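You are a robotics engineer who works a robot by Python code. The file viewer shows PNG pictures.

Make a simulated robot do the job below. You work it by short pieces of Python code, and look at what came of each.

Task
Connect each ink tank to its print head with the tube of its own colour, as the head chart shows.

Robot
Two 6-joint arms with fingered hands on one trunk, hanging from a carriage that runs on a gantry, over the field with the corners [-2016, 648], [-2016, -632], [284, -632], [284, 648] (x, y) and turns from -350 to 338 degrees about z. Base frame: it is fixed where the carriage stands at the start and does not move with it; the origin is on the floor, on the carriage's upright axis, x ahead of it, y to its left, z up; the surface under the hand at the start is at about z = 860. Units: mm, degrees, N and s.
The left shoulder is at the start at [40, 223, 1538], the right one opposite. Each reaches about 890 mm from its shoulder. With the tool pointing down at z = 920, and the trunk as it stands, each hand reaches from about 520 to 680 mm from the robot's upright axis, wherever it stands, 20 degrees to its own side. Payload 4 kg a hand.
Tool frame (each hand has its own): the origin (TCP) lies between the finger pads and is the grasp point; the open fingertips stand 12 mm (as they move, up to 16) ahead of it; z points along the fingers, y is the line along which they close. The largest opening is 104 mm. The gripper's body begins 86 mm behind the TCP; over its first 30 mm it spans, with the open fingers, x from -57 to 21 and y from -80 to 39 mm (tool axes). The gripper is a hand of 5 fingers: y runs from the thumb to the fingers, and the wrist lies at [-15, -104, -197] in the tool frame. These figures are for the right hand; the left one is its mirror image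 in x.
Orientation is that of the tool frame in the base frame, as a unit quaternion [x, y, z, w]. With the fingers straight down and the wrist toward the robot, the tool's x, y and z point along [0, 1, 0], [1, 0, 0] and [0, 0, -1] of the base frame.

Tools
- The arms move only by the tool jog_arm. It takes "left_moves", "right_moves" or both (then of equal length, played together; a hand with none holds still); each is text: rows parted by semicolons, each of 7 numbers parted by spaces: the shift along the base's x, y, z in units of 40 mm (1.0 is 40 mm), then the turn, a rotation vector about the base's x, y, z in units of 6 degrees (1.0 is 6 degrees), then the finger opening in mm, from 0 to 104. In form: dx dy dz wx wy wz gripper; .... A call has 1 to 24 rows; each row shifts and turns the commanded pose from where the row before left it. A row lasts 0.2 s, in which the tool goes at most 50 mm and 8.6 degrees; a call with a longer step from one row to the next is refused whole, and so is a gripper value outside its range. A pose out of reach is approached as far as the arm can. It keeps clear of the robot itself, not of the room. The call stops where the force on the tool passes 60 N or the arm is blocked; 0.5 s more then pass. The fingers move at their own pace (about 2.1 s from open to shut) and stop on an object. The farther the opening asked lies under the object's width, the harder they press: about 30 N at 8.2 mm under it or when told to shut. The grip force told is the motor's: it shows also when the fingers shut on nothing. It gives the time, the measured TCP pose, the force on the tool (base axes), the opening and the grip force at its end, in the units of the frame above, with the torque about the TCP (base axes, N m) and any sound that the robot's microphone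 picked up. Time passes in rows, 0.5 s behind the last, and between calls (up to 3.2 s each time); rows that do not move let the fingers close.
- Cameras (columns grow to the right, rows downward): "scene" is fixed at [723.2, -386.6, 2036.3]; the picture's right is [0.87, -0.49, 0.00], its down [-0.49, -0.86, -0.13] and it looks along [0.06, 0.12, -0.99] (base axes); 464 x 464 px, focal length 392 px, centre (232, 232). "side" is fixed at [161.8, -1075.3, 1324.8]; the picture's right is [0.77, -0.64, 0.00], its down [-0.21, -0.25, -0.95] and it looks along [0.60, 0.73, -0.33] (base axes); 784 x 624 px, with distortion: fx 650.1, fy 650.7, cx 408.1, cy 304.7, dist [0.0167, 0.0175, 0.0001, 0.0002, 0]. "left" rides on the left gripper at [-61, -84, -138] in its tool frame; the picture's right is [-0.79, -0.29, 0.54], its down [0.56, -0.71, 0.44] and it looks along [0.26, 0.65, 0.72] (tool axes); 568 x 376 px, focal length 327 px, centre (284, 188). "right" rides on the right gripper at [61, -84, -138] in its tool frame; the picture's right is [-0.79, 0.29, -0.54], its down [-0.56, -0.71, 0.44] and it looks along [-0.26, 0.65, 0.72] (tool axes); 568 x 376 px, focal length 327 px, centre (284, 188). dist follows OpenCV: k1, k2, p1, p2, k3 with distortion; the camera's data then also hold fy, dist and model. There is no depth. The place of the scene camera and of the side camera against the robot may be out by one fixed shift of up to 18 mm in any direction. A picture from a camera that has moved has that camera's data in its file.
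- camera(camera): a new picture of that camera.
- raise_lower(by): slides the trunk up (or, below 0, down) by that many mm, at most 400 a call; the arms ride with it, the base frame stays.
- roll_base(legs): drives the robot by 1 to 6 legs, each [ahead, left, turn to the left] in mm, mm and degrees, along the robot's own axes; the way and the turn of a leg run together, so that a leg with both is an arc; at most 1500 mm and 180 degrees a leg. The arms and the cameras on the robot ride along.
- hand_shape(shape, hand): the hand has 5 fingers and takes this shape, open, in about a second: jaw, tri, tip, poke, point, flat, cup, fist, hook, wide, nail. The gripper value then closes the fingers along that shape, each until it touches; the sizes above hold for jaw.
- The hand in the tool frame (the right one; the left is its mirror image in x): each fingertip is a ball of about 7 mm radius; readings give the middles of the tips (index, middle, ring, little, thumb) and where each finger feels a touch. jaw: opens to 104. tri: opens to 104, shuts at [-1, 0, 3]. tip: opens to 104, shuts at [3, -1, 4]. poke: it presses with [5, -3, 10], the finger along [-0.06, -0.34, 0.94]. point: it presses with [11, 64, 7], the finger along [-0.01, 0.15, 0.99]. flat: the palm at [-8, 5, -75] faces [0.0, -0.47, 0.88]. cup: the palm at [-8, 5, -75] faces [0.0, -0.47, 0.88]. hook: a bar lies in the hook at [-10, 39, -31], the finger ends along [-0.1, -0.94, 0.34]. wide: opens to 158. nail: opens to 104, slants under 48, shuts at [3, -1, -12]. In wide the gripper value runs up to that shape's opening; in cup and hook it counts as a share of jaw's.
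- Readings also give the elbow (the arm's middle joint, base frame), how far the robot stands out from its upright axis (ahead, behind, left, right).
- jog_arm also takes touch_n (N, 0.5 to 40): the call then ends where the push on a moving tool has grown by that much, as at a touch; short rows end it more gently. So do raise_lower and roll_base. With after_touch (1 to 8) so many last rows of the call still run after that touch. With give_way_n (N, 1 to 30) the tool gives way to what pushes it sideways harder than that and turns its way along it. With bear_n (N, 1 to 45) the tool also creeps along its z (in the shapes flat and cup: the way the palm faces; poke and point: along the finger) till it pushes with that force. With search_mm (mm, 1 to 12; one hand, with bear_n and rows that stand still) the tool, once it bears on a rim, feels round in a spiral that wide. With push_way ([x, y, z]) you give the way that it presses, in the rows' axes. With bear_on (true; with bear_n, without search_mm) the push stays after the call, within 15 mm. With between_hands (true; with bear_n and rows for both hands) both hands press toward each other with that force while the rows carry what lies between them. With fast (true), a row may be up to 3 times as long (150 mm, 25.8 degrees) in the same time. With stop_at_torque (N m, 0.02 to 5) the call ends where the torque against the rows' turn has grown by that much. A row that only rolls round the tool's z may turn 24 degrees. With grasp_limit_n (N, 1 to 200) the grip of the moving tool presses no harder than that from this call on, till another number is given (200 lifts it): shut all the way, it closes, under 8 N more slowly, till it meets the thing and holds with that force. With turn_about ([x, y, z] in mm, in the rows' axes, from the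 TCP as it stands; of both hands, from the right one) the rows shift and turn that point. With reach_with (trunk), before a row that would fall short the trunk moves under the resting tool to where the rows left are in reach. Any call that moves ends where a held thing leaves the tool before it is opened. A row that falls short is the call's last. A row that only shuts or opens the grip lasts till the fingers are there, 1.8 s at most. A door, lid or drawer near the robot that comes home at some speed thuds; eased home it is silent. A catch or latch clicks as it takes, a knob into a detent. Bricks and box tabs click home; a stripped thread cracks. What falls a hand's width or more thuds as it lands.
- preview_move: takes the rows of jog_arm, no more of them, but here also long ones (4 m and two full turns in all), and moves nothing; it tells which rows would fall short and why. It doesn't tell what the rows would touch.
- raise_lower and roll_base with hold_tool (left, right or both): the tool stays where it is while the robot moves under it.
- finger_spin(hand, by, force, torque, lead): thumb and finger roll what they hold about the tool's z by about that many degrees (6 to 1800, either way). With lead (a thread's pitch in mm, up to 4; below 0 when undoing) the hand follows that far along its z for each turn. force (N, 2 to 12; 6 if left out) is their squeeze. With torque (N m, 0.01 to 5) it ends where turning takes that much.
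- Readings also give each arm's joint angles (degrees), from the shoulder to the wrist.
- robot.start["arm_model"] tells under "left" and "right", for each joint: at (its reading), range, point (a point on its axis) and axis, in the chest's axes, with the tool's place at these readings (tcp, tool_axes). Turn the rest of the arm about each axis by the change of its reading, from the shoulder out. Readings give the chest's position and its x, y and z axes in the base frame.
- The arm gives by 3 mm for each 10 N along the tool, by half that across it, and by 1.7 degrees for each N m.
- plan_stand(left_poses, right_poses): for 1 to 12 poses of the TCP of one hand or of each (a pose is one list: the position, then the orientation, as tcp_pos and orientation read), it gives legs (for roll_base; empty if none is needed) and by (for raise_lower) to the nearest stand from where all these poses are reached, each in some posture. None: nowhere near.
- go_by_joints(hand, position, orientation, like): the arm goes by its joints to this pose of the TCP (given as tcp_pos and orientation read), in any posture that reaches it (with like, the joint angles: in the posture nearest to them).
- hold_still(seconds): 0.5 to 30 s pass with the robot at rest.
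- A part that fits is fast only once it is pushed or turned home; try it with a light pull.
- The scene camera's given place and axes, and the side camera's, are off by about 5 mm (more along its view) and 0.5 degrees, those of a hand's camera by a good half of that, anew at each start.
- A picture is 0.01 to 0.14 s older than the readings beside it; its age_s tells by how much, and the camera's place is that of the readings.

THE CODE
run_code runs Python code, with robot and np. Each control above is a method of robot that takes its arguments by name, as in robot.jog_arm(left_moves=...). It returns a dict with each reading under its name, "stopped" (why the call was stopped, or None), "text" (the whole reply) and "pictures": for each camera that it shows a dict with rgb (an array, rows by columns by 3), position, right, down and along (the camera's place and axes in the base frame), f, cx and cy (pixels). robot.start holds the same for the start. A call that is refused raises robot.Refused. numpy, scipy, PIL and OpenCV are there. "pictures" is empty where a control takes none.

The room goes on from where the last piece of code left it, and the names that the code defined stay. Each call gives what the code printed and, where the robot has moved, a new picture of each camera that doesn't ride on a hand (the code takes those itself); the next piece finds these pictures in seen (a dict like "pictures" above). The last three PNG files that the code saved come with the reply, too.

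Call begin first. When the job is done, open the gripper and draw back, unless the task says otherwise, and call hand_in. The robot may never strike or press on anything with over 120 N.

Request:
begin()

```text
The code runs in /workdir/runs/start0.
clock: 0.0
left_tcp_pos: [619.9, 43.4, 980.9]
left_orientation: [0.705, 0.709, 0.004, -0.003]
left_force: [1.0, 0.2, 0.2]
left_torque: [0.03, 0.0, 0.0]
left_grip_width: 103.6
left_grip_force: 0.1
left_shape: jaw
left_fingertips: [[-11.3, 57.9, 2.6], [10.2, 59.6, 4.0], [30.5, 58.9, 0.1], [55.3, 55.0, -18.0], [0.7, -59.1, 1.4]]
left_joint angles: [27.7, -11.1, 0.0, 54.6, 163.9, 46.2, -170.5]
left_elbow: [223.2, 157.2, 1255.0]
right_tcp_pos: [512.7, -352.7, 1105.9]
right_orientation: [0.707, 0.707, 0.0, 0.0]
right_force: [-0.9, -0.1, 1.4]
right_torque: [0.02, -0.01, -0.02]
right_grip_width: 103.8
right_grip_force: 0.0
right_shape: jaw
right_fingertips: [[11.1, 57.8, 2.6], [-9.8, 59.4, 4.4], [-31.5, 59.3, -0.2], [-55.5, 55.4, -18.5], [-0.2, -58.7, 1.6]]
right_joint angles: [6.4, 16.6, 0.0, 105.9, 14.8, -74.7, 4.7]
right_elbow: [108.3, -321.2, 1215.8]
trunk travel left (down, up): [-711.0, 89.0]
robot x, y, heading: [-0.0, 1.0, -0.1]
stands out: [697.0, 94.0, 288.0, 415.0]
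chest position: [-0.1, -0.6, 1538.0]
chest axes: [[1.0, 0.0, 0.0], [0.0, 1.0, 0.0], [0.0, 0.0, 1.0]]
at 0 s; pictures: scene, side
```

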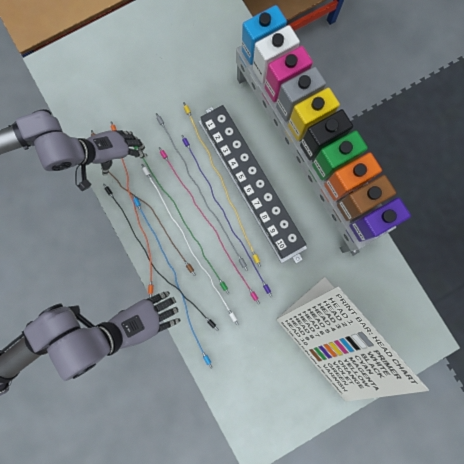

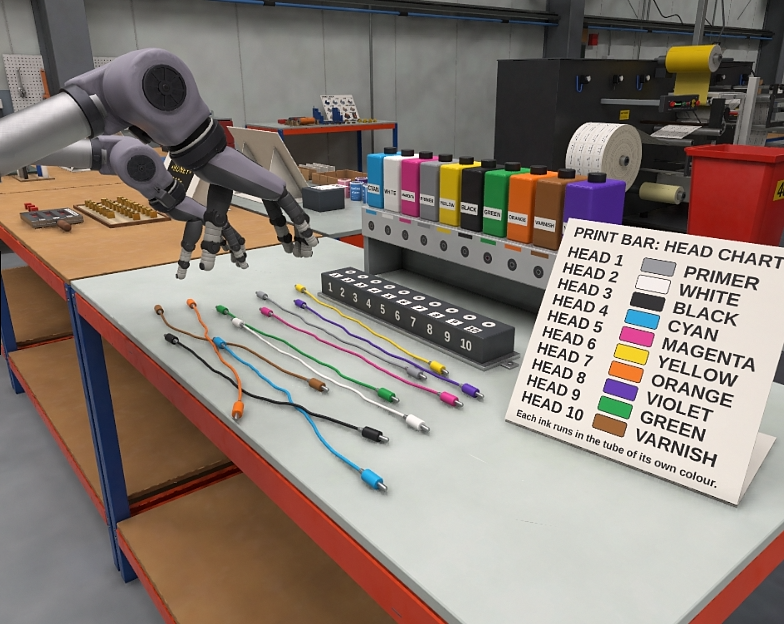

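```python
import numpy as np, cv2, time
from PIL import Image
print(robot.start.keys())
print(robot.start['arm_model'])
P={}
for c in ['scene','side','left','right']:
    r=robot.camera(camera=c)
    P[c]=r['pictures'][c]
    print(c,{k:v for k,v in P[c].items() if k!='rgb'})
def save(name,rgb,s=1,box=None):
    a=rgb
    if box: a=a[box[1]:box[3],box[0]:box[2]]
    if s!=1: a=cv2.resize(a,None,fx=s,fy=s,interpolation=cv2.INTER_CUBIC)
    Image.fromarray(a).save(name)
save('a.png',P['scene']['rgb'],3)
save('b.png',P['side']['rgb'],3,(130,130,640,510))
save('c.png',np.vstack([P['left']['rgb'],P['right']['rgb']]),2)
```

```text
dict_keys(['stopped', 'text', 'clock', 'left_tcp_pos', 'left_orientation', 'left_force', 'left_torque', 'left_grip_width', 'left_grip_force', 'left_shape', 'left_fingertips', 'left_joint angles', 'left_elbow', 'right_tcp_pos', 'right_orientation', 'right_force', 'right_torque', 'right_grip_width', 'right_grip_force', 'right_shape', 'right_fingertips', 'right_joint angles', 'right_elbow', 'trunk travel left (down, up)', 'robot x, y, heading', 'stands out', 'chest position', 'chest axes', 'pictures', 'arm_model'])
{'left': {'at': [27.72, -11.13, 0.0, 54.6, 163.86, 46.19, -170.53], 'range': [[-66.0, 170.0], [-23.0, 147.0], [0.0, 0.0], [2.0, 144.0], [-164.0, 164.0], [-115.0, 115.0], [-172.0, 172.0]], 'point': [[40.0, 152.4, 0.0], [40.0, 223.0, 0.0], [87.1, 203.1, -89.7], [223.9, 156.5, -284.8], [317.1, 140.7, -326.6], [516.3, 55.5, -359.4], [549.4, 56.1, -403.3]], 'axis': [[0.0, -1.0, 0.0], [0.8852, 0.0, 0.4652], [0.0, 0.0, 0.0], [-0.0898, -0.9812, 0.1709], [-0.986, 0.1119, 0.124], [0.1254, 0.9863, 0.1075], [-0.6029, -0.0103, 0.7977]], 'slides': [False, False, False, False, False, False, False], 'tcp': [621.1, 42.8, -556.6], 'tool_axes': [[-0.0059, 0.9999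, 0.0084], [1.0, 0.0059, 0.0015], [0.0014, 0.0084, -1.0]]}, 'right': {'at': [6.37, 16.63, 0.0, 105.95, 14.78, -74.74, 4.66], 'range': [[-66.0, 170.0], [-23.0, 147.0], [0.0, 0.0], [2.0, 144.0], [-164.0, 164.0], [-115.0, 115.0], [-172.0, 172.0]], 'point': [[40.0, -152.3, 0.0], [40.0, -223.0, 0.0], [51.0, -252.5, -98.3], [106.7, -321.5, -324.3], [209.6, -322.0, -314.7], [408.2, -367.9, -234.2], [441.3, -367.9, -278.2]], 'axis': [[0.0, -1.0, 0.0], [-0.9938, 0.0, -0.111], [0.0, 0.0, 0.0], [-0.0318, -0.9582, 0.2844], [0.9263, 0.0786, 0.3684], [0.065, -0.9967, 0.0492], [0.6018, -0.0002, -0.7987]], 'slides': [False, False, False, False, False, False, False], 'tcp': [512.7, -352.9, -431.5], 'tool_axes': [[-0.0002, 1.0, -0.0004], [1.0, 0.0002, 0.0], [0.0, -0.0004, -1.0]]}}
scene {'position': array([ 723.2, -386.6, 2036.3]), 'right': array([ 0.8716, -0.4902,  0.    ]), 'down': array([-0.4859, -0.864 , -0.132 ]), 'along': array([ 0.0647,  0.115 , -0.9913]), 'f': 391.9, 'cx': 232.0, 'cy': 232.0, 'age_s': 0.04}
side {'position': array([  161.8, -1075.3,  1324.8]), 'right': array([ 0.7689, -0.6393,  0.    ]), 'down': array([-0.209 , -0.2513, -0.9451]), 'along': array([ 0.6042,  0.7267, -0.3268]), 'f': 650.1, 'cx': 408.1, 'cy': 304.7, 'fy': 650.7, 'dist': array([0.0167, 0.0175, 0.0001, 0.0002, 0.    ]), 'model': 'radial', 'age_s': 0.025}
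left {'position': array([ 537.1,  -20.8, 1117.6]), 'right': array([-0.2829, -0.7865, -0.5491]), 'down': array([-0.7095,  0.5568, -0.4318]), 'along': array([ 0.6454,  0.2674, -0.7155]), 'f': 326.6, 'cx': 284.0, 'cy': 188.0, 'age_s': 0.036}
right {'position': array([ 428.1, -290.8, 1243.3]), 'right': array([ 0.2898, -0.7879,  0.5432]), 'down': array([-0.7052, -0.5596, -0.4354]), 'along': array([ 0.647 , -0.257 , -0.7178]), 'f': 326.6, 'cx': 284.0, 'cy': 188.0, 'age_s': 0.044}
at 0 s; pictures: a.png, b.png, c.png
```

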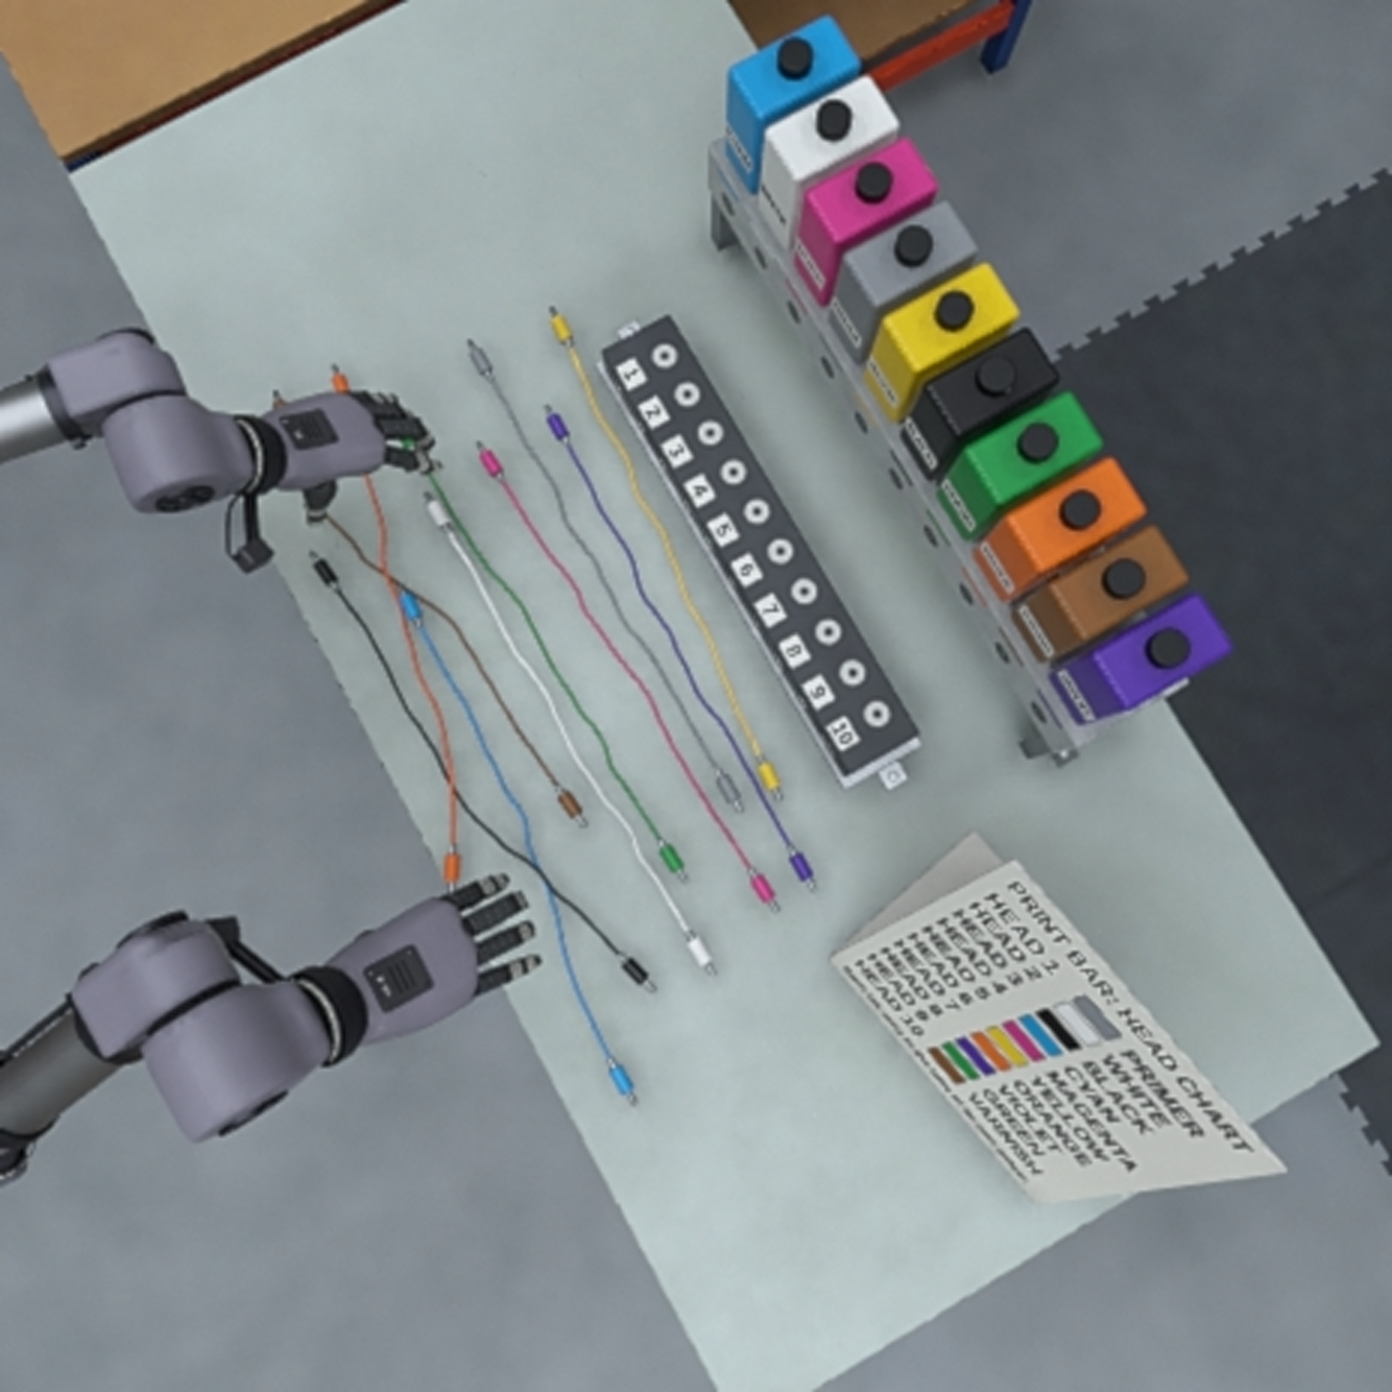

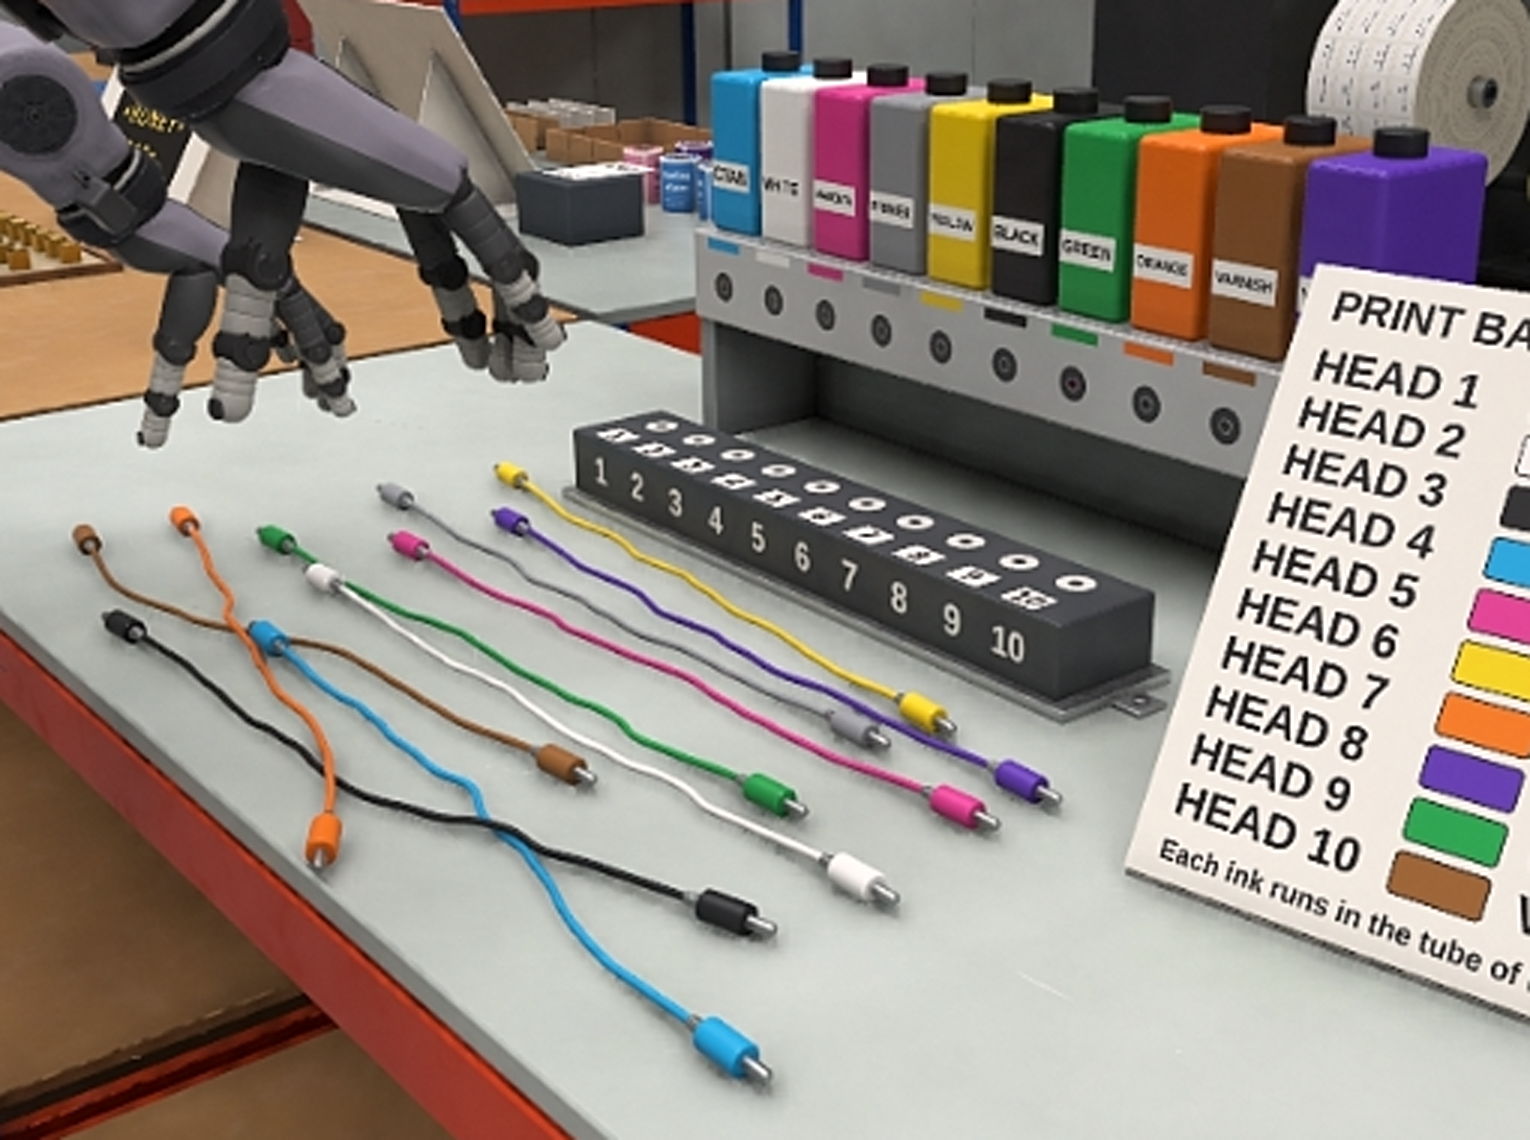

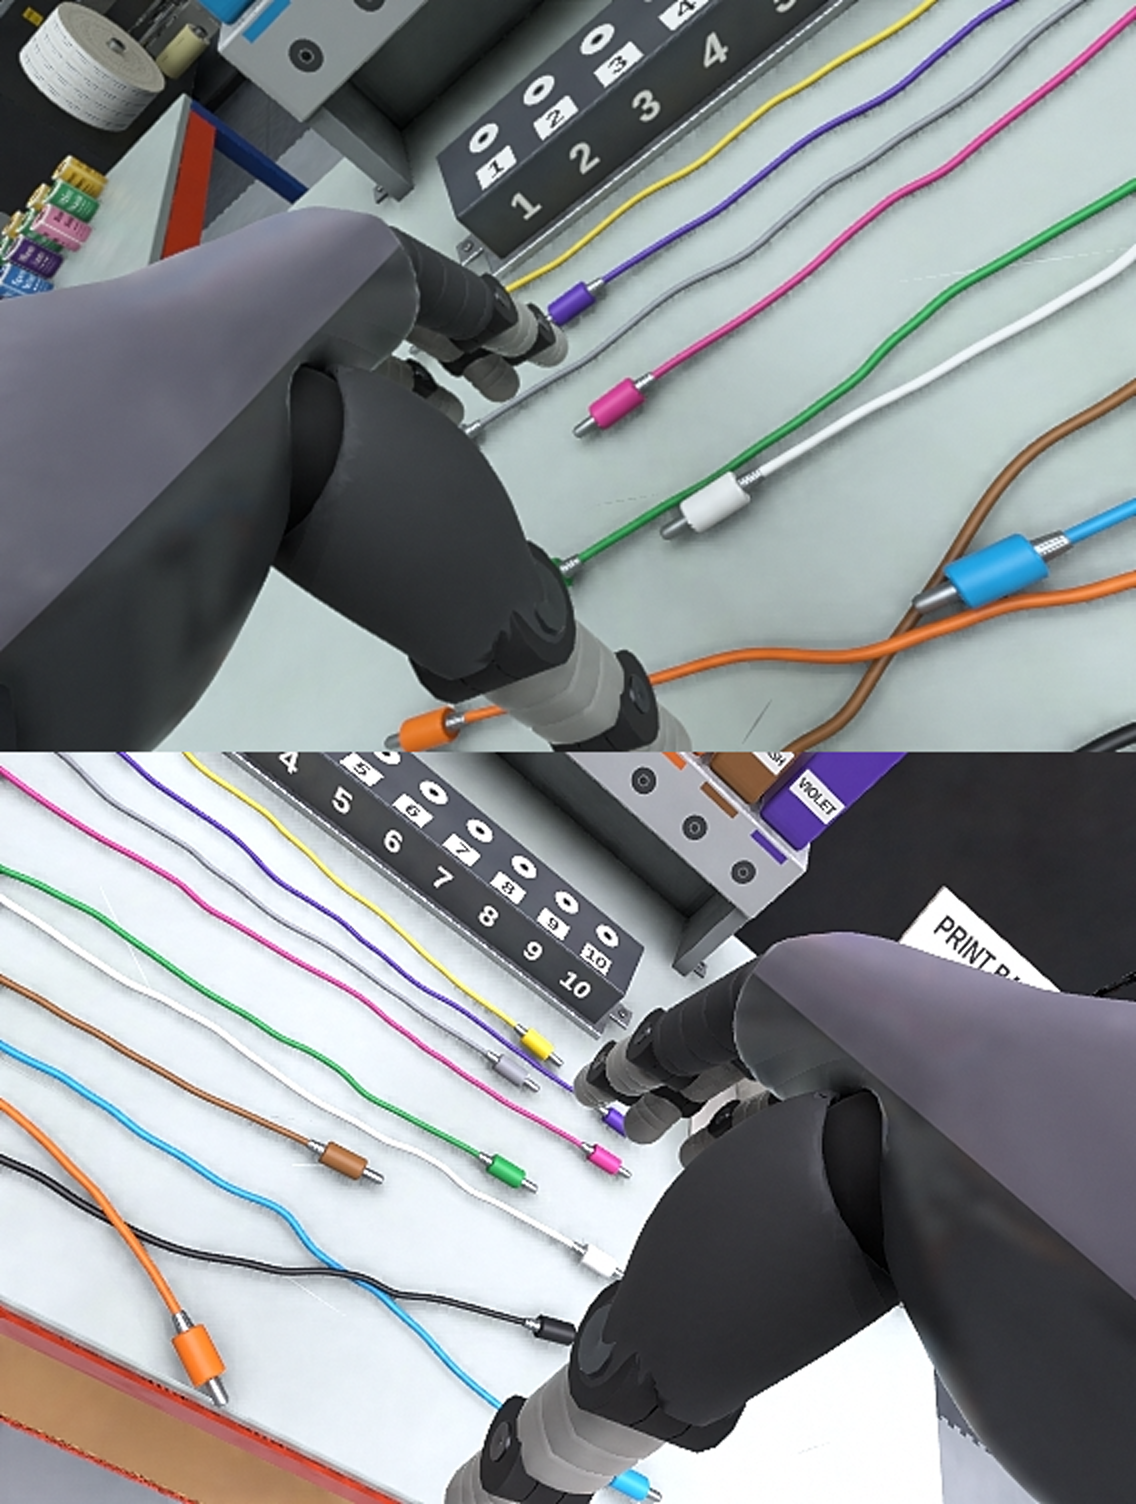

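```python
from scipy.spatial.transform import Rotation as Rot
from scipy.optimize import least_squares
np.set_printoptions(precision=2,suppress=True,linewidth=160)
def ray(p,u,v):
    fy=p.get('fy',p['f'])
    x=(u-p['cx'])/p['f']; y=(v-p['cy'])/fy
    if 'dist' in p:
        K=np.array([[p['f'],0,p['cx']],[0,fy,p['cy']],[0,0,1]])
        x,y=cv2.undistortPoints(np.array([[[u,v]]],float),K,np.array(p['dist']))[0,0]
    d=p['along']+x*p['right']+y*p['down']
    return np.array(p['position']),d/np.linalg.norm(d)
def proj(p,X):
    X=np.atleast_2d(X)-p['position']
    z=X@p['along']; x=X@p['right']/z; y=X@p['down']/z
    if 'dist' in p:
        k1,k2,p1,p2,k3=p['dist']; r2=x*x+y*y; g=1+k1*r2+k2*r2*r2
        x,y=x*g+2*p1*x*y+p2*(r2+2*x*x), y*g+p1*(r2+2*y*y)+2*p2*x*y
    return np.squeeze(np.c_[p['cx']+p['f']*x,p['cy']+p.get('fy',p['f'])*y])
def onz(p,u,v,z):
    o,d=ray(p,u,v); return o+d*(z-o[2])/d[2]
def tri(obs):
    A=np.zeros((3,3));b=np.zeros(3);rs=[]
    for p,u,v in obs:
        o,d=ray(p,u,v);M=np.eye(3)-np.outer(d,d);A+=M;b+=M@o;rs.append((o,M))
    X=np.linalg.solve(A,b)
    return X,np.array([np.linalg.norm(M@(X-o)) for o,M in rs])
S,D,L,R=P['scene'],P['side'],P['left'],P['right']
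sd=lambda u,v:(D,130+u/3,130+v/3)
sc=lambda u,v:(S,u/3,v/3)
le=lambda u,v:(L,u/2,v/2)
ri=lambda u,v:(R,u/2,(v-752)/2)
print('head1',tri([sc(665,356),sd(660,426),le(484,138)]))
print('head3',tri([sc(710,433),sd(737,454),le(596,38)]))
print('head6',tri([sc(780,551),sd(866,504),ri(433,792)]))
print('head10',tri([sc(877,713),sd(1076,583),ri(608,935)]))
print('tank1',tri([sc(727,205),sd(724,287),le(305,55)]))
print('tank8',tri([sc(966,593),sd(1146,403),ri(644,780)]))
print('tank9',tri([sc(1001,651),sd(1225,425),ri(694,826)]))
print('tank10',tri([sc(1039,713),ri(743,872)]))
print('brownR',tri([sc(570,804),sd(561,763),ri(343,1161)]))
print('greenR',tri([sc(672,858),sd(770,792),ri(507,1170)]))
print('orangeR',tri([sc(451,868),sd(323,836),ri(198,1354)]))
print('blueL',tri([sc(412,607),sd(268,637),le(996,570)]))
print('magL',tri([sc(490,462),sd(408,545),le(617,403)]))
for n,u,v in [('tablec1',70,172),('t2',720,1392),('t3',1378,1043),('t4',730,0),('chart1',833,960),('chart2',975,833),('chart3',1037,1200)]:
    print(n,onz(S,u/3,v/3,860))
print('chart top',tri([sc(1015,860),sd(1318,265)]))
print('tank1 cap',tri([sc(795,57),sd(781,55)]))
print('tank10 cap',tri([sc(1167,649),sd(1401,133)]))
for n,a,b in [('yellow',(561,326),(768,777)),('violet',(556,426),(801,867)),('grey',(480,361),(729,788)),('magenta',(490,462),(763,889)),('green',(405,445),(672,858)),('white',(437,512),(699,952)),('brown',(283,410),(570,804)),('orange',(341,384),(451,868)),('cyan',(412,607),(622,1080)),('black',(325,573),(635,971))]:
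    A=onz(S,a[0]/3,a[1]/3,868);B=onz(S,b[0]/3,b[1]/3,868);print(n,A,B,np.linalg.norm(A-B))
```

```text
head1 (array([933.99,  52.18, 921.98]), array([3.38, 7.27, 9.77]))
head3 (array([934.02, -39.09, 922.68]), array([3.11, 6.93, 9.12]))
head6 (array([ 933.96, -180.37,  926.12]), array([6.31, 3.66, 9.02]))
head10 (array([ 934.23, -363.28,  926.4 ]), array([7.64, 2.69, 9.31]))
tank1 (array([1046.39,  124.48,  996.62]), array([2.81, 7.7 , 9.01]))
tank8 (array([1045.61, -311.66, 1001.36]), array([7.83, 3.24, 9.81]))
tank9 (array([1045.62, -372.34, 1001.04]), array([7.99, 3.04, 9.45]))
tank10 (array([1047.88, -436.67,  995.77]), array([7.92, 7.92]))
brownR (array([ 634.08, -289.89,  879.59]), array([6.72, 2.57, 7.87]))
greenR (array([ 695.47, -384.86,  880.57]), array([6.97, 2.04, 7.93]))
orangeR (array([ 504.46, -287.04,  882.47]), array([5.74, 1.74, 5.91]))
blueL (array([590.23, -35.65, 881.72]), array([4.69, 1.34, 4.4 ]))
magL (array([729.68,  56.48, 879.01]), array([5.45, 4.25, 8.68]))
tablec1 [492.57 573.5  860.  ]
t2 [ 497.55 -833.7   860.  ]
t3 [1210.6  -871.11  860.  ]
t4 [1209.55  402.15  860.  ]
chart1 [ 789.05 -543.45  860.  ]
chart2 [ 974.33 -505.79  860.  ]
chart3 [ 845.79 -832.88  860.  ]
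chart top (array([ 931.93, -510.8 , 1135.73]), array([0.82, 0.82]))
tank1 cap (array([1100.67,  120.22, 1176.53]), array([1.85, 1.85]))
tank10 cap (array([1104.25, -429.98, 1174.06]), array([3.08, 3.08]))
yellow [867.78 158.57 868.  ] [ 822.   -356.87  868.  ] 517.4749035382672
violet [811.34  65.4  868.  ] [ 806.29 -449.55  868.  ] 514.9668634443703
grey [775.9  166.19 868.  ] [ 782.85 -347.37  868.  ] 513.609025662015
magenta [733.72  64.79 868.  ] [ 763.11 -449.77  868.  ] 515.3936969275434
green [665.83 123.83 868.  ] [ 700.   -379.71  868.  ] 504.6944015065721
white [661.5   44.55 868.  ] [ 678.67 -471.79  868.  ] 516.6272895881793
brown [573.05 219.2  868.  ] [ 637.8  -283.95  868.  ] 507.299836354581
orange [638.25 214.85 868.  ] [ 505.85 -281.69  868.  ] 513.8901518768016
cyan [593.36 -30.84 868.  ] [ 555.07 -540.59  868.  ] 511.1804617935144
black [532.56  43.76 868.  ] [ 615.56 -457.07  868.  ] 507.6690592953311
at 0 s; pictures: none, as the robot has not moved
```

```python
AM=robot.start['arm_model']
ST=dict(robot.start)
def upd(r):
    for k,v in r.items():
        if k not in('pictures',): ST[k]=v
    return r
def pose(h): return np.array(ST[h+'_tcp_pos'],float),Rot.from_quat(ST[h+'_orientation']).as_matrix()
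def cam(c):
    r=robot.camera(camera=c); upd(r); p=dict(r['pictures'][c])
    if c in('left','right'): p['tp'],p['tR']=pose(c); p['hand']=c
    return p
r=upd(robot.hand_shape(shape='tri',hand='right')); print(r['text'])
ims=[cam('right')['rgb']]
r=upd(robot.hand_shape(shape='tip',hand='right')); print(r['right_fingertips'])
ims.append(cam('right')['rgb'])
for g in (40,17):
    r=upd(robot.jog_arm(right_moves=f'0 0 0 0 0 0 {g}')); print(g,r['right_fingertips'],r['right_grip_width'],r['right_tcp_pos'])
    ims.append(cam('right')['rgb'])
print(r['text'])
save('a.png',np.vstack([np.hstack(ims[:2]),np.hstack(ims[2:])]),1.3)
save('b.png',cam('side')['rgb'],4,(100,60,360,300))
save('c.png',cam('scene')['rgb'],6,(40,260,200,400))
```

```text
clock: 0.9
left_tcp_pos: [619.9, 43.4, 980.9]
left_orientation: [0.705, 0.709, 0.004, -0.003]
left_force: [-0.4, 0.0, -0.3]
left_torque: [-0.01, 0.01, -0.02]
left_grip_width: 103.6
left_grip_force: 0.0
left_shape: jaw
left_fingertips: [[-11.3, 57.9, 2.6], [10.2, 59.6, 4.0], [30.5, 58.9, 0.1], [55.3, 55.0, -18.0], [0.7, -59.1, 1.4]]
left_joint angles: [27.7, -11.1, 0.0, 54.6, 163.9, 46.2, -170.5]
left_elbow: [223.2, 157.2, 1255.0]
right_tcp_pos: [512.6, -352.8, 1105.9]
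right_orientation: [0.707, 0.707, 0.0, 0.0]
right_force: [0.2, 0.3, 0.1]
right_torque: [0.02, 0.0, -0.02]
right_grip_width: 103.9
right_grip_force: 0.0
right_shape: tri
right_fingertips: [[11.1, 57.8, 2.6], [-9.8, 59.4, 4.4], [-25.8, -6.7, -49.9], [-41.6, -10.5, -54.9], [-0.2, -58.7, 1.6]]
right_joint angles: [6.4, 16.6, 0.0, 106.0, 14.8, -74.7, 4.7]
right_elbow: [108.3, -321.2, 1215.8]
trunk travel left (down, up): [-711.0, 89.0]
robot x, y, heading: [-0.0, 1.0, -0.1]
stands out: [697.0, 94.0, 288.0, 415.0]
chest position: [-0.1, -0.6, 1538.0]
chest axes: [[1.0, 0.0, 0.0], [0.0, 1.0, 0.0], [0.0, 0.0, 1.0]]
[[10.7, 57.4, 3.1], [-10.1, -2.6, -41.9], [-25.6, -6.8, -54.6], [-42.0, -10.0, -62.3], [-0.2, -58.7, 1.6]]
40 [[7.8, 25.3, 3.7], [-10.6, -4.0, -47.0], [-25.6, -6.8, -54.6], [-41.9, -10.6, -60.4], [0.4, -28.1, 2.8]] 39.8 [512.7, -352.7, 1105.9]
17 [[7.1, 13.4, 3.8], [-10.6, -4.0, -47.0], [-25.6, -6.8, -54.6], [-42.5, -10.3, -62.7], [0.1, -15.7, 1.8]] 18.0 [512.7, -352.7, 1105.9]
clock: 5.2
left_tcp_pos: [619.9, 43.4, 980.9]
left_orientation: [0.705, 0.709, 0.004, -0.003]
left_force: [0.5, 0.2, -0.3]
left_mean force: [-0.07, 0.09, 0.04]
left_torque: [0.01, 0.0, -0.01]
left_grip_width: 103.6
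left_grip_force: 0.0
left_shape: jaw
left_fingertips: [[-11.3, 57.9, 2.6], [10.2, 59.6, 4.0], [30.5, 58.9, 0.1], [55.3, 55.0, -18.0], [0.7, -59.1, 1.4]]
left_joint angles: [27.7, -11.1, 0.0, 54.6, 163.9, 46.2, -170.5]
left_elbow: [223.2, 157.2, 1255.0]
right_tcp_pos: [512.7, -352.7, 1105.9]
right_orientation: [0.707, 0.707, 0.0, 0.0]
right_force: [0.4, 0.1, 0.8]
right_mean force: [0.17, 0.05, -0.12]
right_torque: [0.01, -0.03, 0.0]
right_grip_width: 18.0
right_grip_force: 0.0
right_shape: tip
right_fingertips: [[7.1, 13.4, 3.8], [-10.6, -4.0, -47.0], [-25.6, -6.8, -54.6], [-42.5, -10.3, -62.7], [0.1, -15.7, 1.8]]
right_joint angles: [6.4, 16.6, 0.0, 105.9, 14.8, -74.7, 4.7]
right_elbow: [108.3, -321.2, 1215.8]
right joints allow a turn about the tool's z of: [120.0, -100.0]
trunk travel left (down, up): [-711.0, 89.0]
robot x, y, heading: [-0.0, 1.0, -0.1]
stands out: [697.0, 94.0, 288.0, 415.0]
chest position: [-0.1, -0.6, 1538.0]
chest axes: [[1.0, 0.0, 0.0], [0.0, 1.0, 0.0], [0.0, 0.0, 1.0]]
at 5 s; pictures: scene, side, a.png, b.png, c.png
```

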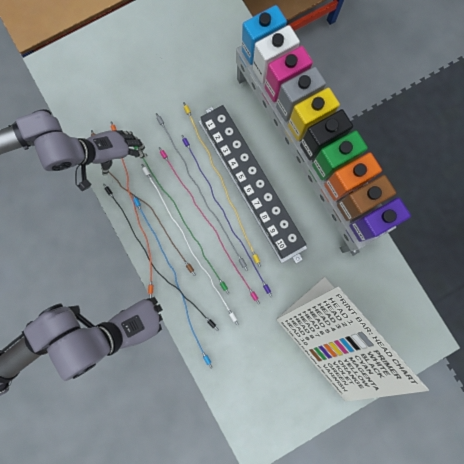

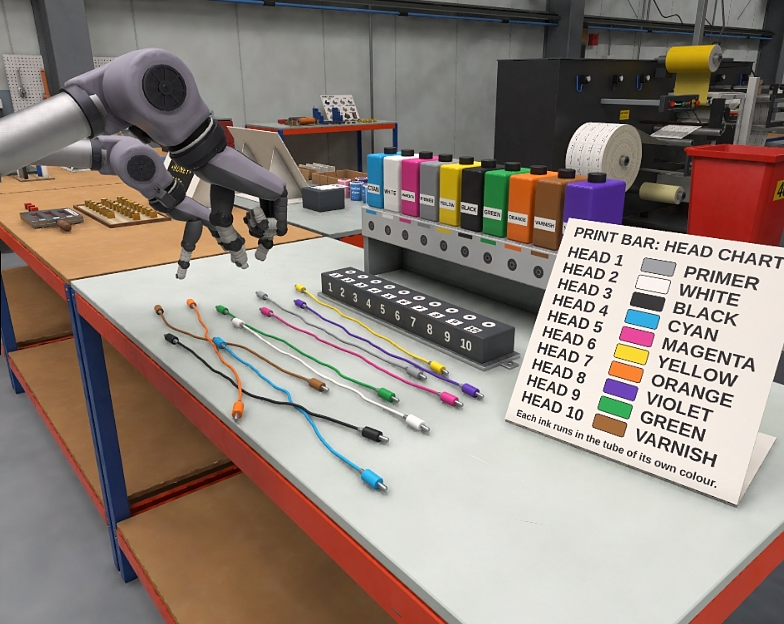

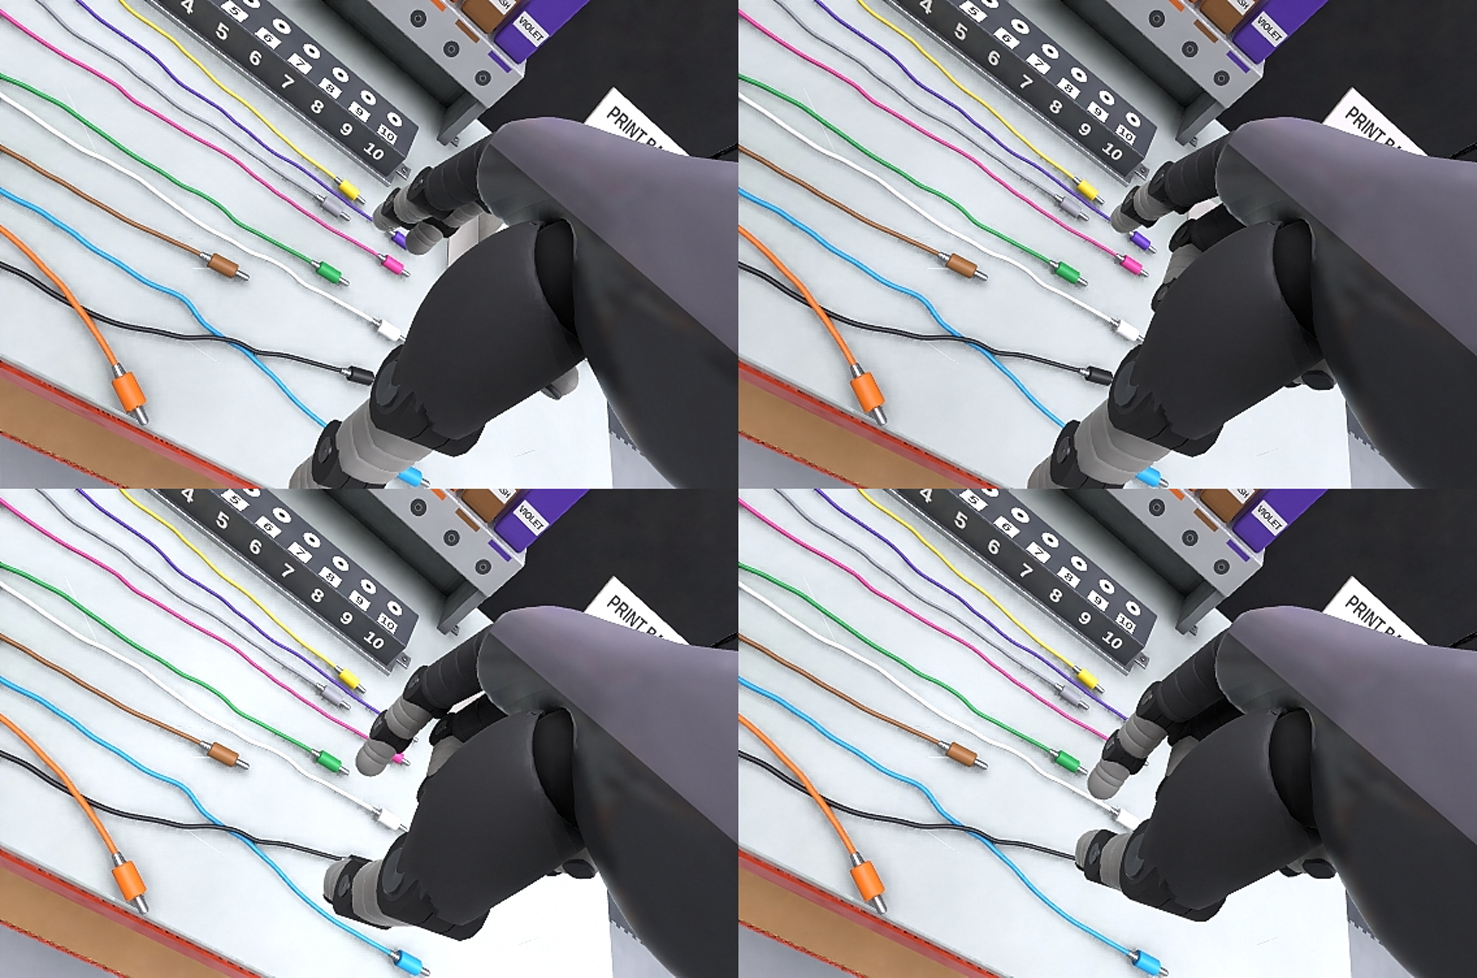

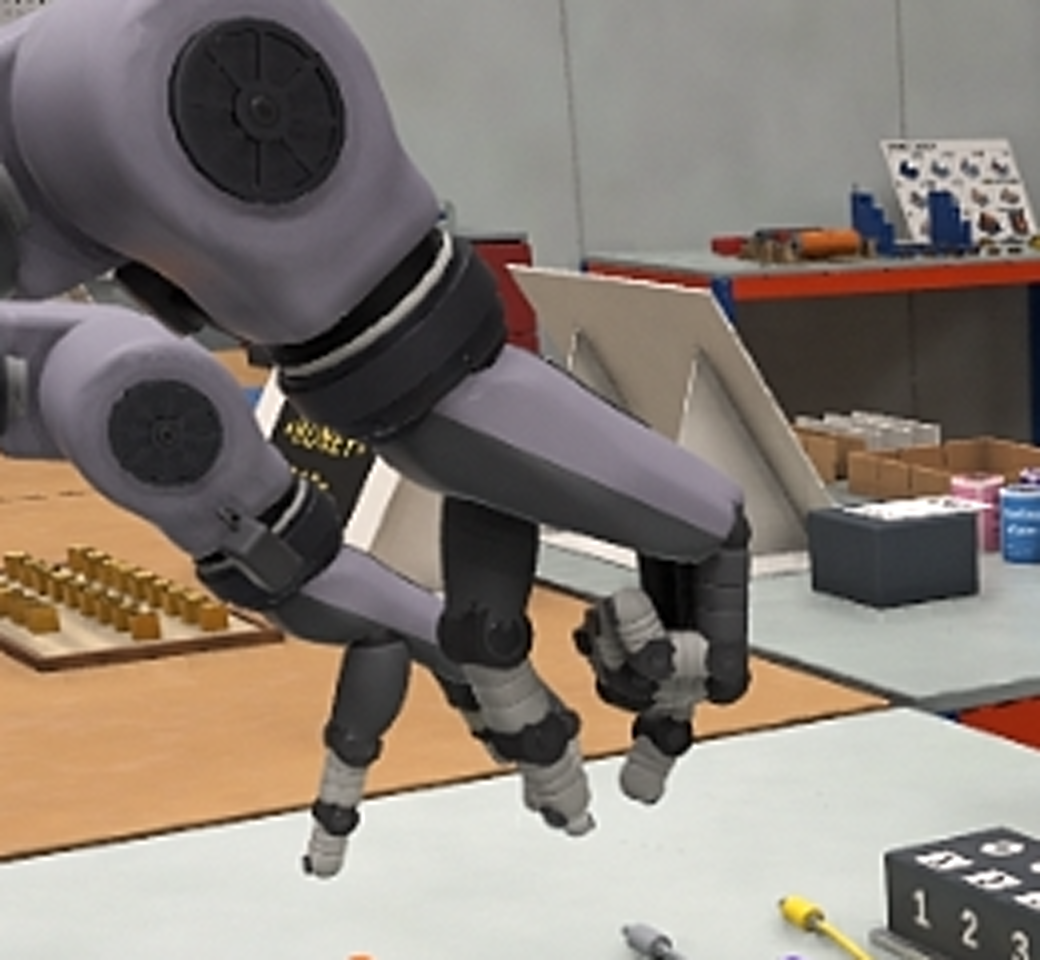

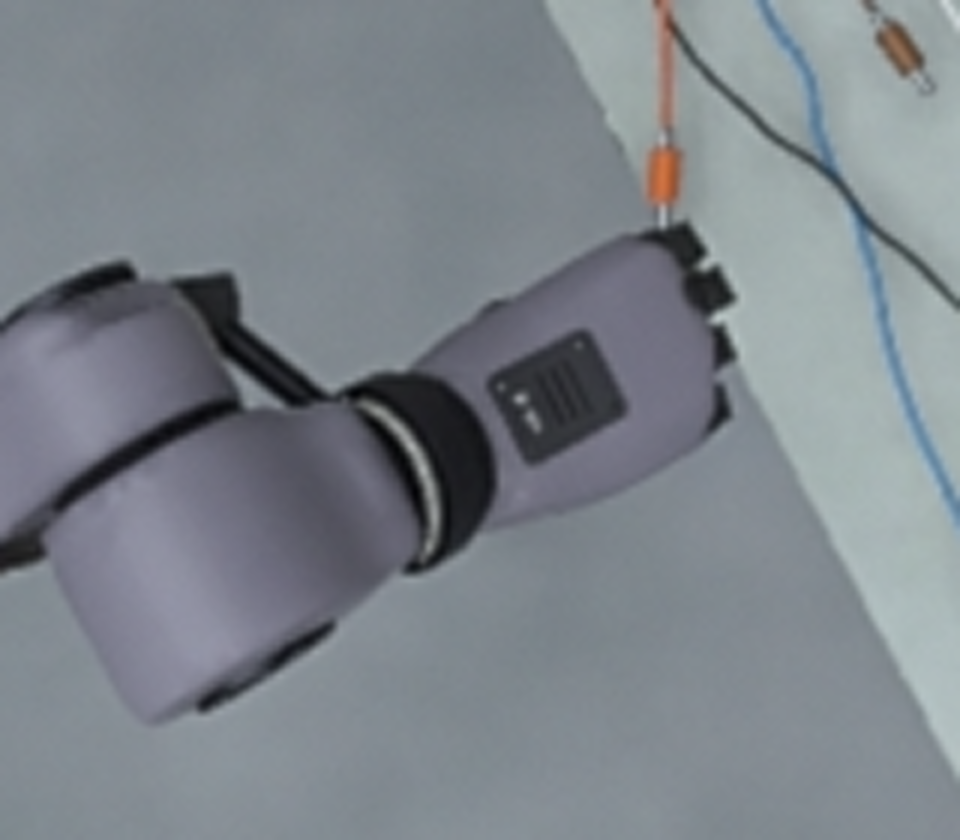

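```python
def rv(v): return Rot.from_rotvec(np.radians(np.array(v,float))).as_matrix()
def unit(v): v=np.array(v,float); return v/np.linalg.norm(v)
def _rod(a,t):
    K=np.array([[0,-a[2],a[1]],[a[2],0,-a[0]],[-a[1],a[0],0]]);return np.eye(3)+np.sin(t)*K+(1-np.cos(t))*K@K
JI=[0,1,3,4,5,6]
KM={}
for h in('left','right'):
    m=AM[h]
    KM[h]=dict(at=np.array(m['at'])[JI],lo=np.array(m['range'])[JI,0],hi=np.array(m['range'])[JI,1],pt=np.array(m['point'])[JI],ax=np.array([unit(m['axis'][i]) for i in JI]),tcp=np.array(m['tcp']),R=Rot.from_matrix(np.array(m['tool_axes']).T).as_matrix())
def fk(h,q,jac=False):
    m=KM[h];Rr=np.eye(3);t=np.zeros(3);pts=[];axs=[]
    for i in range(6):
        pts.append(Rr@m['pt'][i]+t);axs.append(Rr@m['ax'][i])
        Ri=_rod(m['ax'][i],np.radians(q[i]-m['at'][i]))
        t=Rr@(m['pt'][i]-Ri@m['pt'][i])+t;Rr=Rr@Ri
    p=Rr@m['tcp']+t
    if jac: return p,Rr@m['R'],np.array(pts),np.array(axs)
    return p,Rr@m['R']
def chest(): return np.array(ST['chest position'],float),np.array(ST['chest axes'],float).T
def mkchest(x,y,z,hd=0): return np.array([x,y,z],float),rv([0,0,hd])
def ik(h,p,Rt,q0,ch=None,lim=False,it=40):
    cp,cR=ch or chest(); p=cR.T@(p-cp);Rt=cR.T@Rt; q=np.array(q0,float);m=KM[h]
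    for k in range(it):
        pp,RR,pts,axs=fk(h,q,True)
        e=np.r_[p-pp,200*Rot.from_matrix(Rt@RR.T).as_rotvec()]
        if np.linalg.norm(e)<0.1: return q,True
        J=np.vstack([np.cross(axs,pp-pts).T,200*axs.T])
        dq=np.linalg.solve(J.T@J+25*np.eye(6),J.T@e)
        n=np.abs(dq).max()
        if n>0.5: dq*=0.5/n
        q=q+np.degrees(dq)
        if lim: q=np.clip(q,m['lo'],m['hi'])
    return q,np.linalg.norm(e)<1
def margin(h,q): return min((q-KM[h]['lo']).min(),(KM[h]['hi']-q).min())
def ikall(h,p,Rt,ch=None):
    out=[];m=KM[h]
    for q4 in(-120,-40,40,120):
      for q5 in(-60,60):
        for q6 in (-100,0,100):
          q,ok=ik(h,p,Rt,[20,20,80,q4,q5,q6],ch)
          q=(q+180)%360-180
          if ok and margin(h,q)>0 and not any(np.abs(q-o).max()<2 for o in out): out.append(q)
    return out
def qn(h): return np.array(ST[h+'_joint angles'])[JI]
for h in('left','right'):
    p,Rr=fk(h,qn(h));cp,cR=chest();print(cp+cR@p,pose(h)[0]);print(ikall(h,*pose(h)))
SG={'right':1,'left':-1}
def gframe(h,th):
    # columns in tool frame: plug axis a, pinch axis b, c=a x b
    s=SG[h];b=unit([s*7,29.1,2.0]);a=np.array([s*np.cos(np.radians(th)),0,np.sin(np.radians(th))])
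    x=unit(np.array([s,0,0])-b*b[0]*s);z=unit(np.array([0,0,1])-b*b[2]-x*x[2])
    a=x*np.cos(np.radians(th))+z*np.sin(np.radians(th))
    n=-x*np.sin(np.radians(th))+z*np.cos(np.radians(th))
    return a,n
def toolR(h,th,aw,nw):
    a,n=gframe(h,th);aw=unit(aw);nw=unit(np.array(nw)-aw*(aw@np.array(nw)))
    return np.c_[aw,nw,np.cross(aw,nw)]@np.c_[a,n,np.cross(a,n)].T
for h in('right','left'):
  s=SG[h]
  for cx,cz in((100,1450),(250,1350)):
    ch=mkchest(cx,s*150,cz)
    print(h,cx,cz)
    print(' pick',ikall(h,np.array([700,0,868.]),toolR(h,30,[0,s,0],[0,0,-1]),ch))
    for yaw in(-40,0,40):
        print(' head',yaw,ikall(h,np.array([930,0,925.]),toolR(h,30,[0,0,-1],rv([0,0,s*yaw])@[1,0,0]),ch))
    for roll in(-60,-30,0,30,60,90):
        print(' tank',roll,ikall(h,np.array([1030,0,985.]),toolR(h,30,[1,0,0],rv([s*roll,0,0])@[0,0,-1]),ch))
```

```text
[620.81  42.46 981.14] [619.9  43.4 980.9]
[array([  27.43,  -11.06,   55.  ,  163.91,   46.29, -170.69]), array([ 28.55, -22.08,  42.74, -36.86, -39.61,  26.47])]
[ 512.88 -353.23 1106.4 ] [ 512.7 -352.7 1105.9]
[array([  6.37,  16.45, 105.88,  14.64, -74.69,   4.61])]
right 100 1450
 pick [array([ 19.44,  -5.37,  61.45,  14.09, -41.09,  16.98])]
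 head -40 []
 head 0 []
 head 40 []
 tank -60 []
 tank -30 []
 tank 0 []
 tank 30 []
 tank 60 []
 tank 90 []
right 250 1350
 pick [array([  -7.32,   13.96,  104.72, -151.72,   56.13, -155.68]), array([ -7.63, -11.02, 112.23,   7.51, -65.23,  18.23])]
 head -40 [array([ 16.58, -15.42,  63.76, -60.27,  -7.83, -13.82])]
 head 0 [array([ 22.92,   5.44,  54.07, -92.  ,  43.08,  25.94]), array([  20.87,    1.86,   78.94,   62.09,  -47.6 , -122.32])]
 head 40 []
 tank -60 []
 tank -30 []
 tank 0 []
 tank 30 []
 tank 60 []
 tank 90 []
left 100 1450
 pick [array([ 19.43,  -5.37,  61.44,  14.08, -41.07,  16.98])]
 head -40 []
 head 0 []
 head 40 []
 tank -60 []
 tank -30 []
 tank 0 []
 tank 30 []
 tank 60 []
 tank 90 []
left 250 1350
 pick [array([  -7.29,   13.94,  104.71, -151.74,   56.14, -155.68]), array([ -7.64, -11.01, 112.22,   7.5 , -65.21,  18.23])]
 head -40 [array([ 16.59, -15.38,  63.73, -60.46,  -7.8 , -13.61])]
 head 0 [array([ 22.94,   5.44,  54.04, -91.99,  43.07,  25.91]), array([  20.86,    1.85,   78.92,   62.09,  -47.59, -122.35])]
 head 40 []
 tank -60 []
 tank -30 []
 tank 0 []
 tank 30 []
 tank 60 []
 tank 90 []
at 5 s; pictures: none, as the robot has not moved
```

```python
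BOX={'table':([490,-900,700],[1215,575,860]),'bar':([868,-395,860],[956,85,912]),'rack':([1040,-470,860],[1160,165,1025]),'tanks':([1048,-465,1025],[1155,160,1170])}
def dbox(Pn,b): return np.linalg.norm(np.maximum(np.maximum(np.array(b[0])-Pn,Pn-np.array(b[1])),0),axis=1)
# chart as point cloud
c0=np.array([785,-538,860.]);c1=np.array([842,-830,860.]);ct=np.array([930,-505,1130.]);cb=np.array([975,-500,860.])
CH=np.array([c0+(c1-c0)*a+(ct-c0)*b for a in np.linspace(0,1,16) for b in np.linspace(0,1,16)]+[cb+(ct-cb)*b*0.9+(c0-cb)*a*(1-b) for a in np.linspace(0,1,8) for b in np.linspace(0,1,12)])
def spheres(h,q,ch):
    cp,cR=ch;p,Rr,pts,axs=fk(h,q,True);s=SG[h]
    W=lambda x:cp+cR@x
    T=lambda x,y,z:W(p+Rr@np.array([s*x,y,z]))
    out=[]
    for t in np.linspace(0,1,4): out.append((W(pts[1]*(1-t)+pts[2]*t),60))
    for t in np.linspace(0.2,1,5): out.append((W(pts[2]*(1-t)+pts[4]*t),55))
    wc=p+Rr@np.array([-15*s,-104,-197])
    out+=[(W(wc),65),(W(pts[4]+axs[4]*30),60),(W(pts[4]-axs[4]*30),60),(W(pts[3]),55)]
    out+=[(T(-15,-65,-145),45),(T(-15,-30,-105),40),(T(-15,15,-85),38),(T(-38,15,-60),24),(T(-15,25,-45),20),(T(61,-84,-138),26),(T(5,-35,-55),20)]
    return np.array([o[0] for o in out]),np.array([o[1] for o in out])
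def clear(h,q,ch,det=False):
    Pn,r=spheres(h,q,ch);d={k:(dbox(Pn,b)-r) for k,b in BOX.items()}
    d['chart']=np.linalg.norm(Pn[:,None]-CH[None],axis=2).min(1)-r
    if det: return {k:(round(v.min()),int(v.argmin())) for k,v in d.items()}
    return min(v.min() for v in d.values())
def smin(h,q):
    pp,RR,pts,axs=fk(h,q,True);J=np.vstack([np.cross(axs,pp-pts).T,200*axs.T]);return np.linalg.svd(J,compute_uv=False)[-1]
def search(h,p,Rt,hds=(0,20,40,60),seeds=([15,15,75,0,-50,0],[15,15,75,60,-50,-90],[15,15,75,-80,50,20])):
    s=SG[h];res=[]
    for hd in hds:
      for cx in(275,):
        for dy in(-300,-200,-100,0,100,200):
          for cz in(1200,1300,1400,1500):
            ch=mkchest(cx,p[1]+s*dy,cz,s*hd)
            for sd_ in seeds:
                q,ok=ik(h,p,Rt,sd_,ch,it=25)
                if ok and margin(h,q)>8: res.append((min(margin(h,q),30)+min(smin(h,q),70)/2,hd,dy,cz,q.round(),round(smin(h,q)),round(clear(h,q,ch))))
    res.sort(key=lambda r:-r[0]);return res
t=time.time()
h='right'
for yaw in(-30,0,30):
    print('head',yaw)
    for r in search(h,np.array([930,-100,925.]),toolR(h,30,[0,0,-1],rv([0,0,yaw])@[1,0,0]))[:4]: print('   ',r)
for roll in(0,30,60,90):
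    print('tank',roll)
    for r in search(h,np.array([1030,-100,985.]),toolR(h,30,[1,0,0],rv([roll,0,0])@[0,0,-1]))[:4]: print('   ',r)
print(time.time()-t)
```

```text
head -30
    (65.0, 60, -200, 1200, array([  6.,   8., 107., -50., -63.,  -6.]), 83, -55)
    (65.0, 60, -200, 1200, array([  6.,   8., 107., -50., -63.,  -6.]), 83, -55)
    (65.0, 60, -200, 1200, array([  6.,   8., 107., -50., -63.,  -6.]), 83, -55)
    (65.0, 60, -200, 1300, array([  1.,   8.,  93., -61., -52.,  13.]), 70, 7)
head 0
    (65.0, 0, 200, 1200, array([ 20.,  10., 104.,  55., -61., -96.]), 79, -17)
    (65.0, 0, 200, 1200, array([ 20.,  10., 104.,  55., -61., -96.]), 79, -17)
    (65.0, 0, 200, 1200, array([  22.,   18.,   82., -105.,   52.,   62.]), 70, -10)
    (65.0, 40, -100, 1300, array([ -3.,   8., 108.,   5., -29., -57.]), 70, 7)
head 30
    (65.0, 0, 100, 1200, array([ 36.,   9.,  61., -99.,  78.,  40.]), 85, 7)
    (65.0, 0, 200, 1200, array([  35.,   19.,   80.,   88.,  -83., -121.]), 80, 7)
    (65.0, 0, 200, 1200, array([  35.,   19.,   80.,   88.,  -83., -121.]), 80, 7)
    (65.0, 0, 200, 1200, array([ 38.,  19.,  53., -90.,  83.,  34.]), 76, 7)
tank 0
    (np.float64(58.928123262667256), 20, 200, 1400, array([ 43.,   4.,  42., -41., -84., 136.]), 65, -12)
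    (np.float64(58.86600065359008), 40, 200, 1500, array([ 22.,  24.,  51., -21., -82., 148.]), 72, -12)
    (np.float64(53.676965298795224), 20, 200, 1300, array([ 45.,   4.,  56., -40., -96., 125.]), 85, -12)
    (np.float64(51.767476444902414), 40, 0, 1400, array([ 41.,   7.,  46., -37., -97., 148.]), 68, -12)
tank 30
    (np.float64(62.64805051556556), 40, 200, 1400, array([   7.,   60.,   72., -136.,   80.,  -36.]), 71, -12)
    (np.float64(62.09225484155105), 60, 100, 1500, array([ -22.,   67.,   66., -122.,   57.,  -16.]), 64, -12)
    (np.float64(61.938525745156696), 20, 200, 1400, array([ 38.,  13.,  61.,  -3., -88., 131.]), 89, -12)
    (np.float64(60.529511828631456), 20, 100, 1400, array([ 43.,   3.,  54., -13., -87., 136.]), 83, -12)
tank 60
    (65.0, 20, 100, 1400, array([ 37.,  14.,  65.,  26., -84., 137.]), 88, -12)
    (65.0, 20, 200, 1400, array([ 34.,  26.,  64.,  37., -83., 132.]), 76, -12)
    (65.0, 40, 0, 1300, array([  23.,   50.,   77., -124.,   82.,  -27.]), 84, -12)
    (65.0, 40, 0, 1400, array([  18.,   43.,   68., -128.,   71.,  -35.]), 88, -12)
tank 90
    (65.0, 20, -100, 1200, array([  49.,   13.,   58., -129.,   79.,  -39.]), 84, -12)
    (65.0, 20, 0, 1200, array([  44.,   24.,   61., -118.,   82.,  -42.]), 86, -12)
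    (65.0, 20, 0, 1300, array([  39.,   22.,   51., -116.,   73.,  -54.]), 74, -12)
    (65.0, 20, 100, 1200, array([  41.,   35.,   59., -107.,   84.,  -48.]), 79, -12)
12.63848352432251
at 5 s; pictures: none, as the robot has not moved
```

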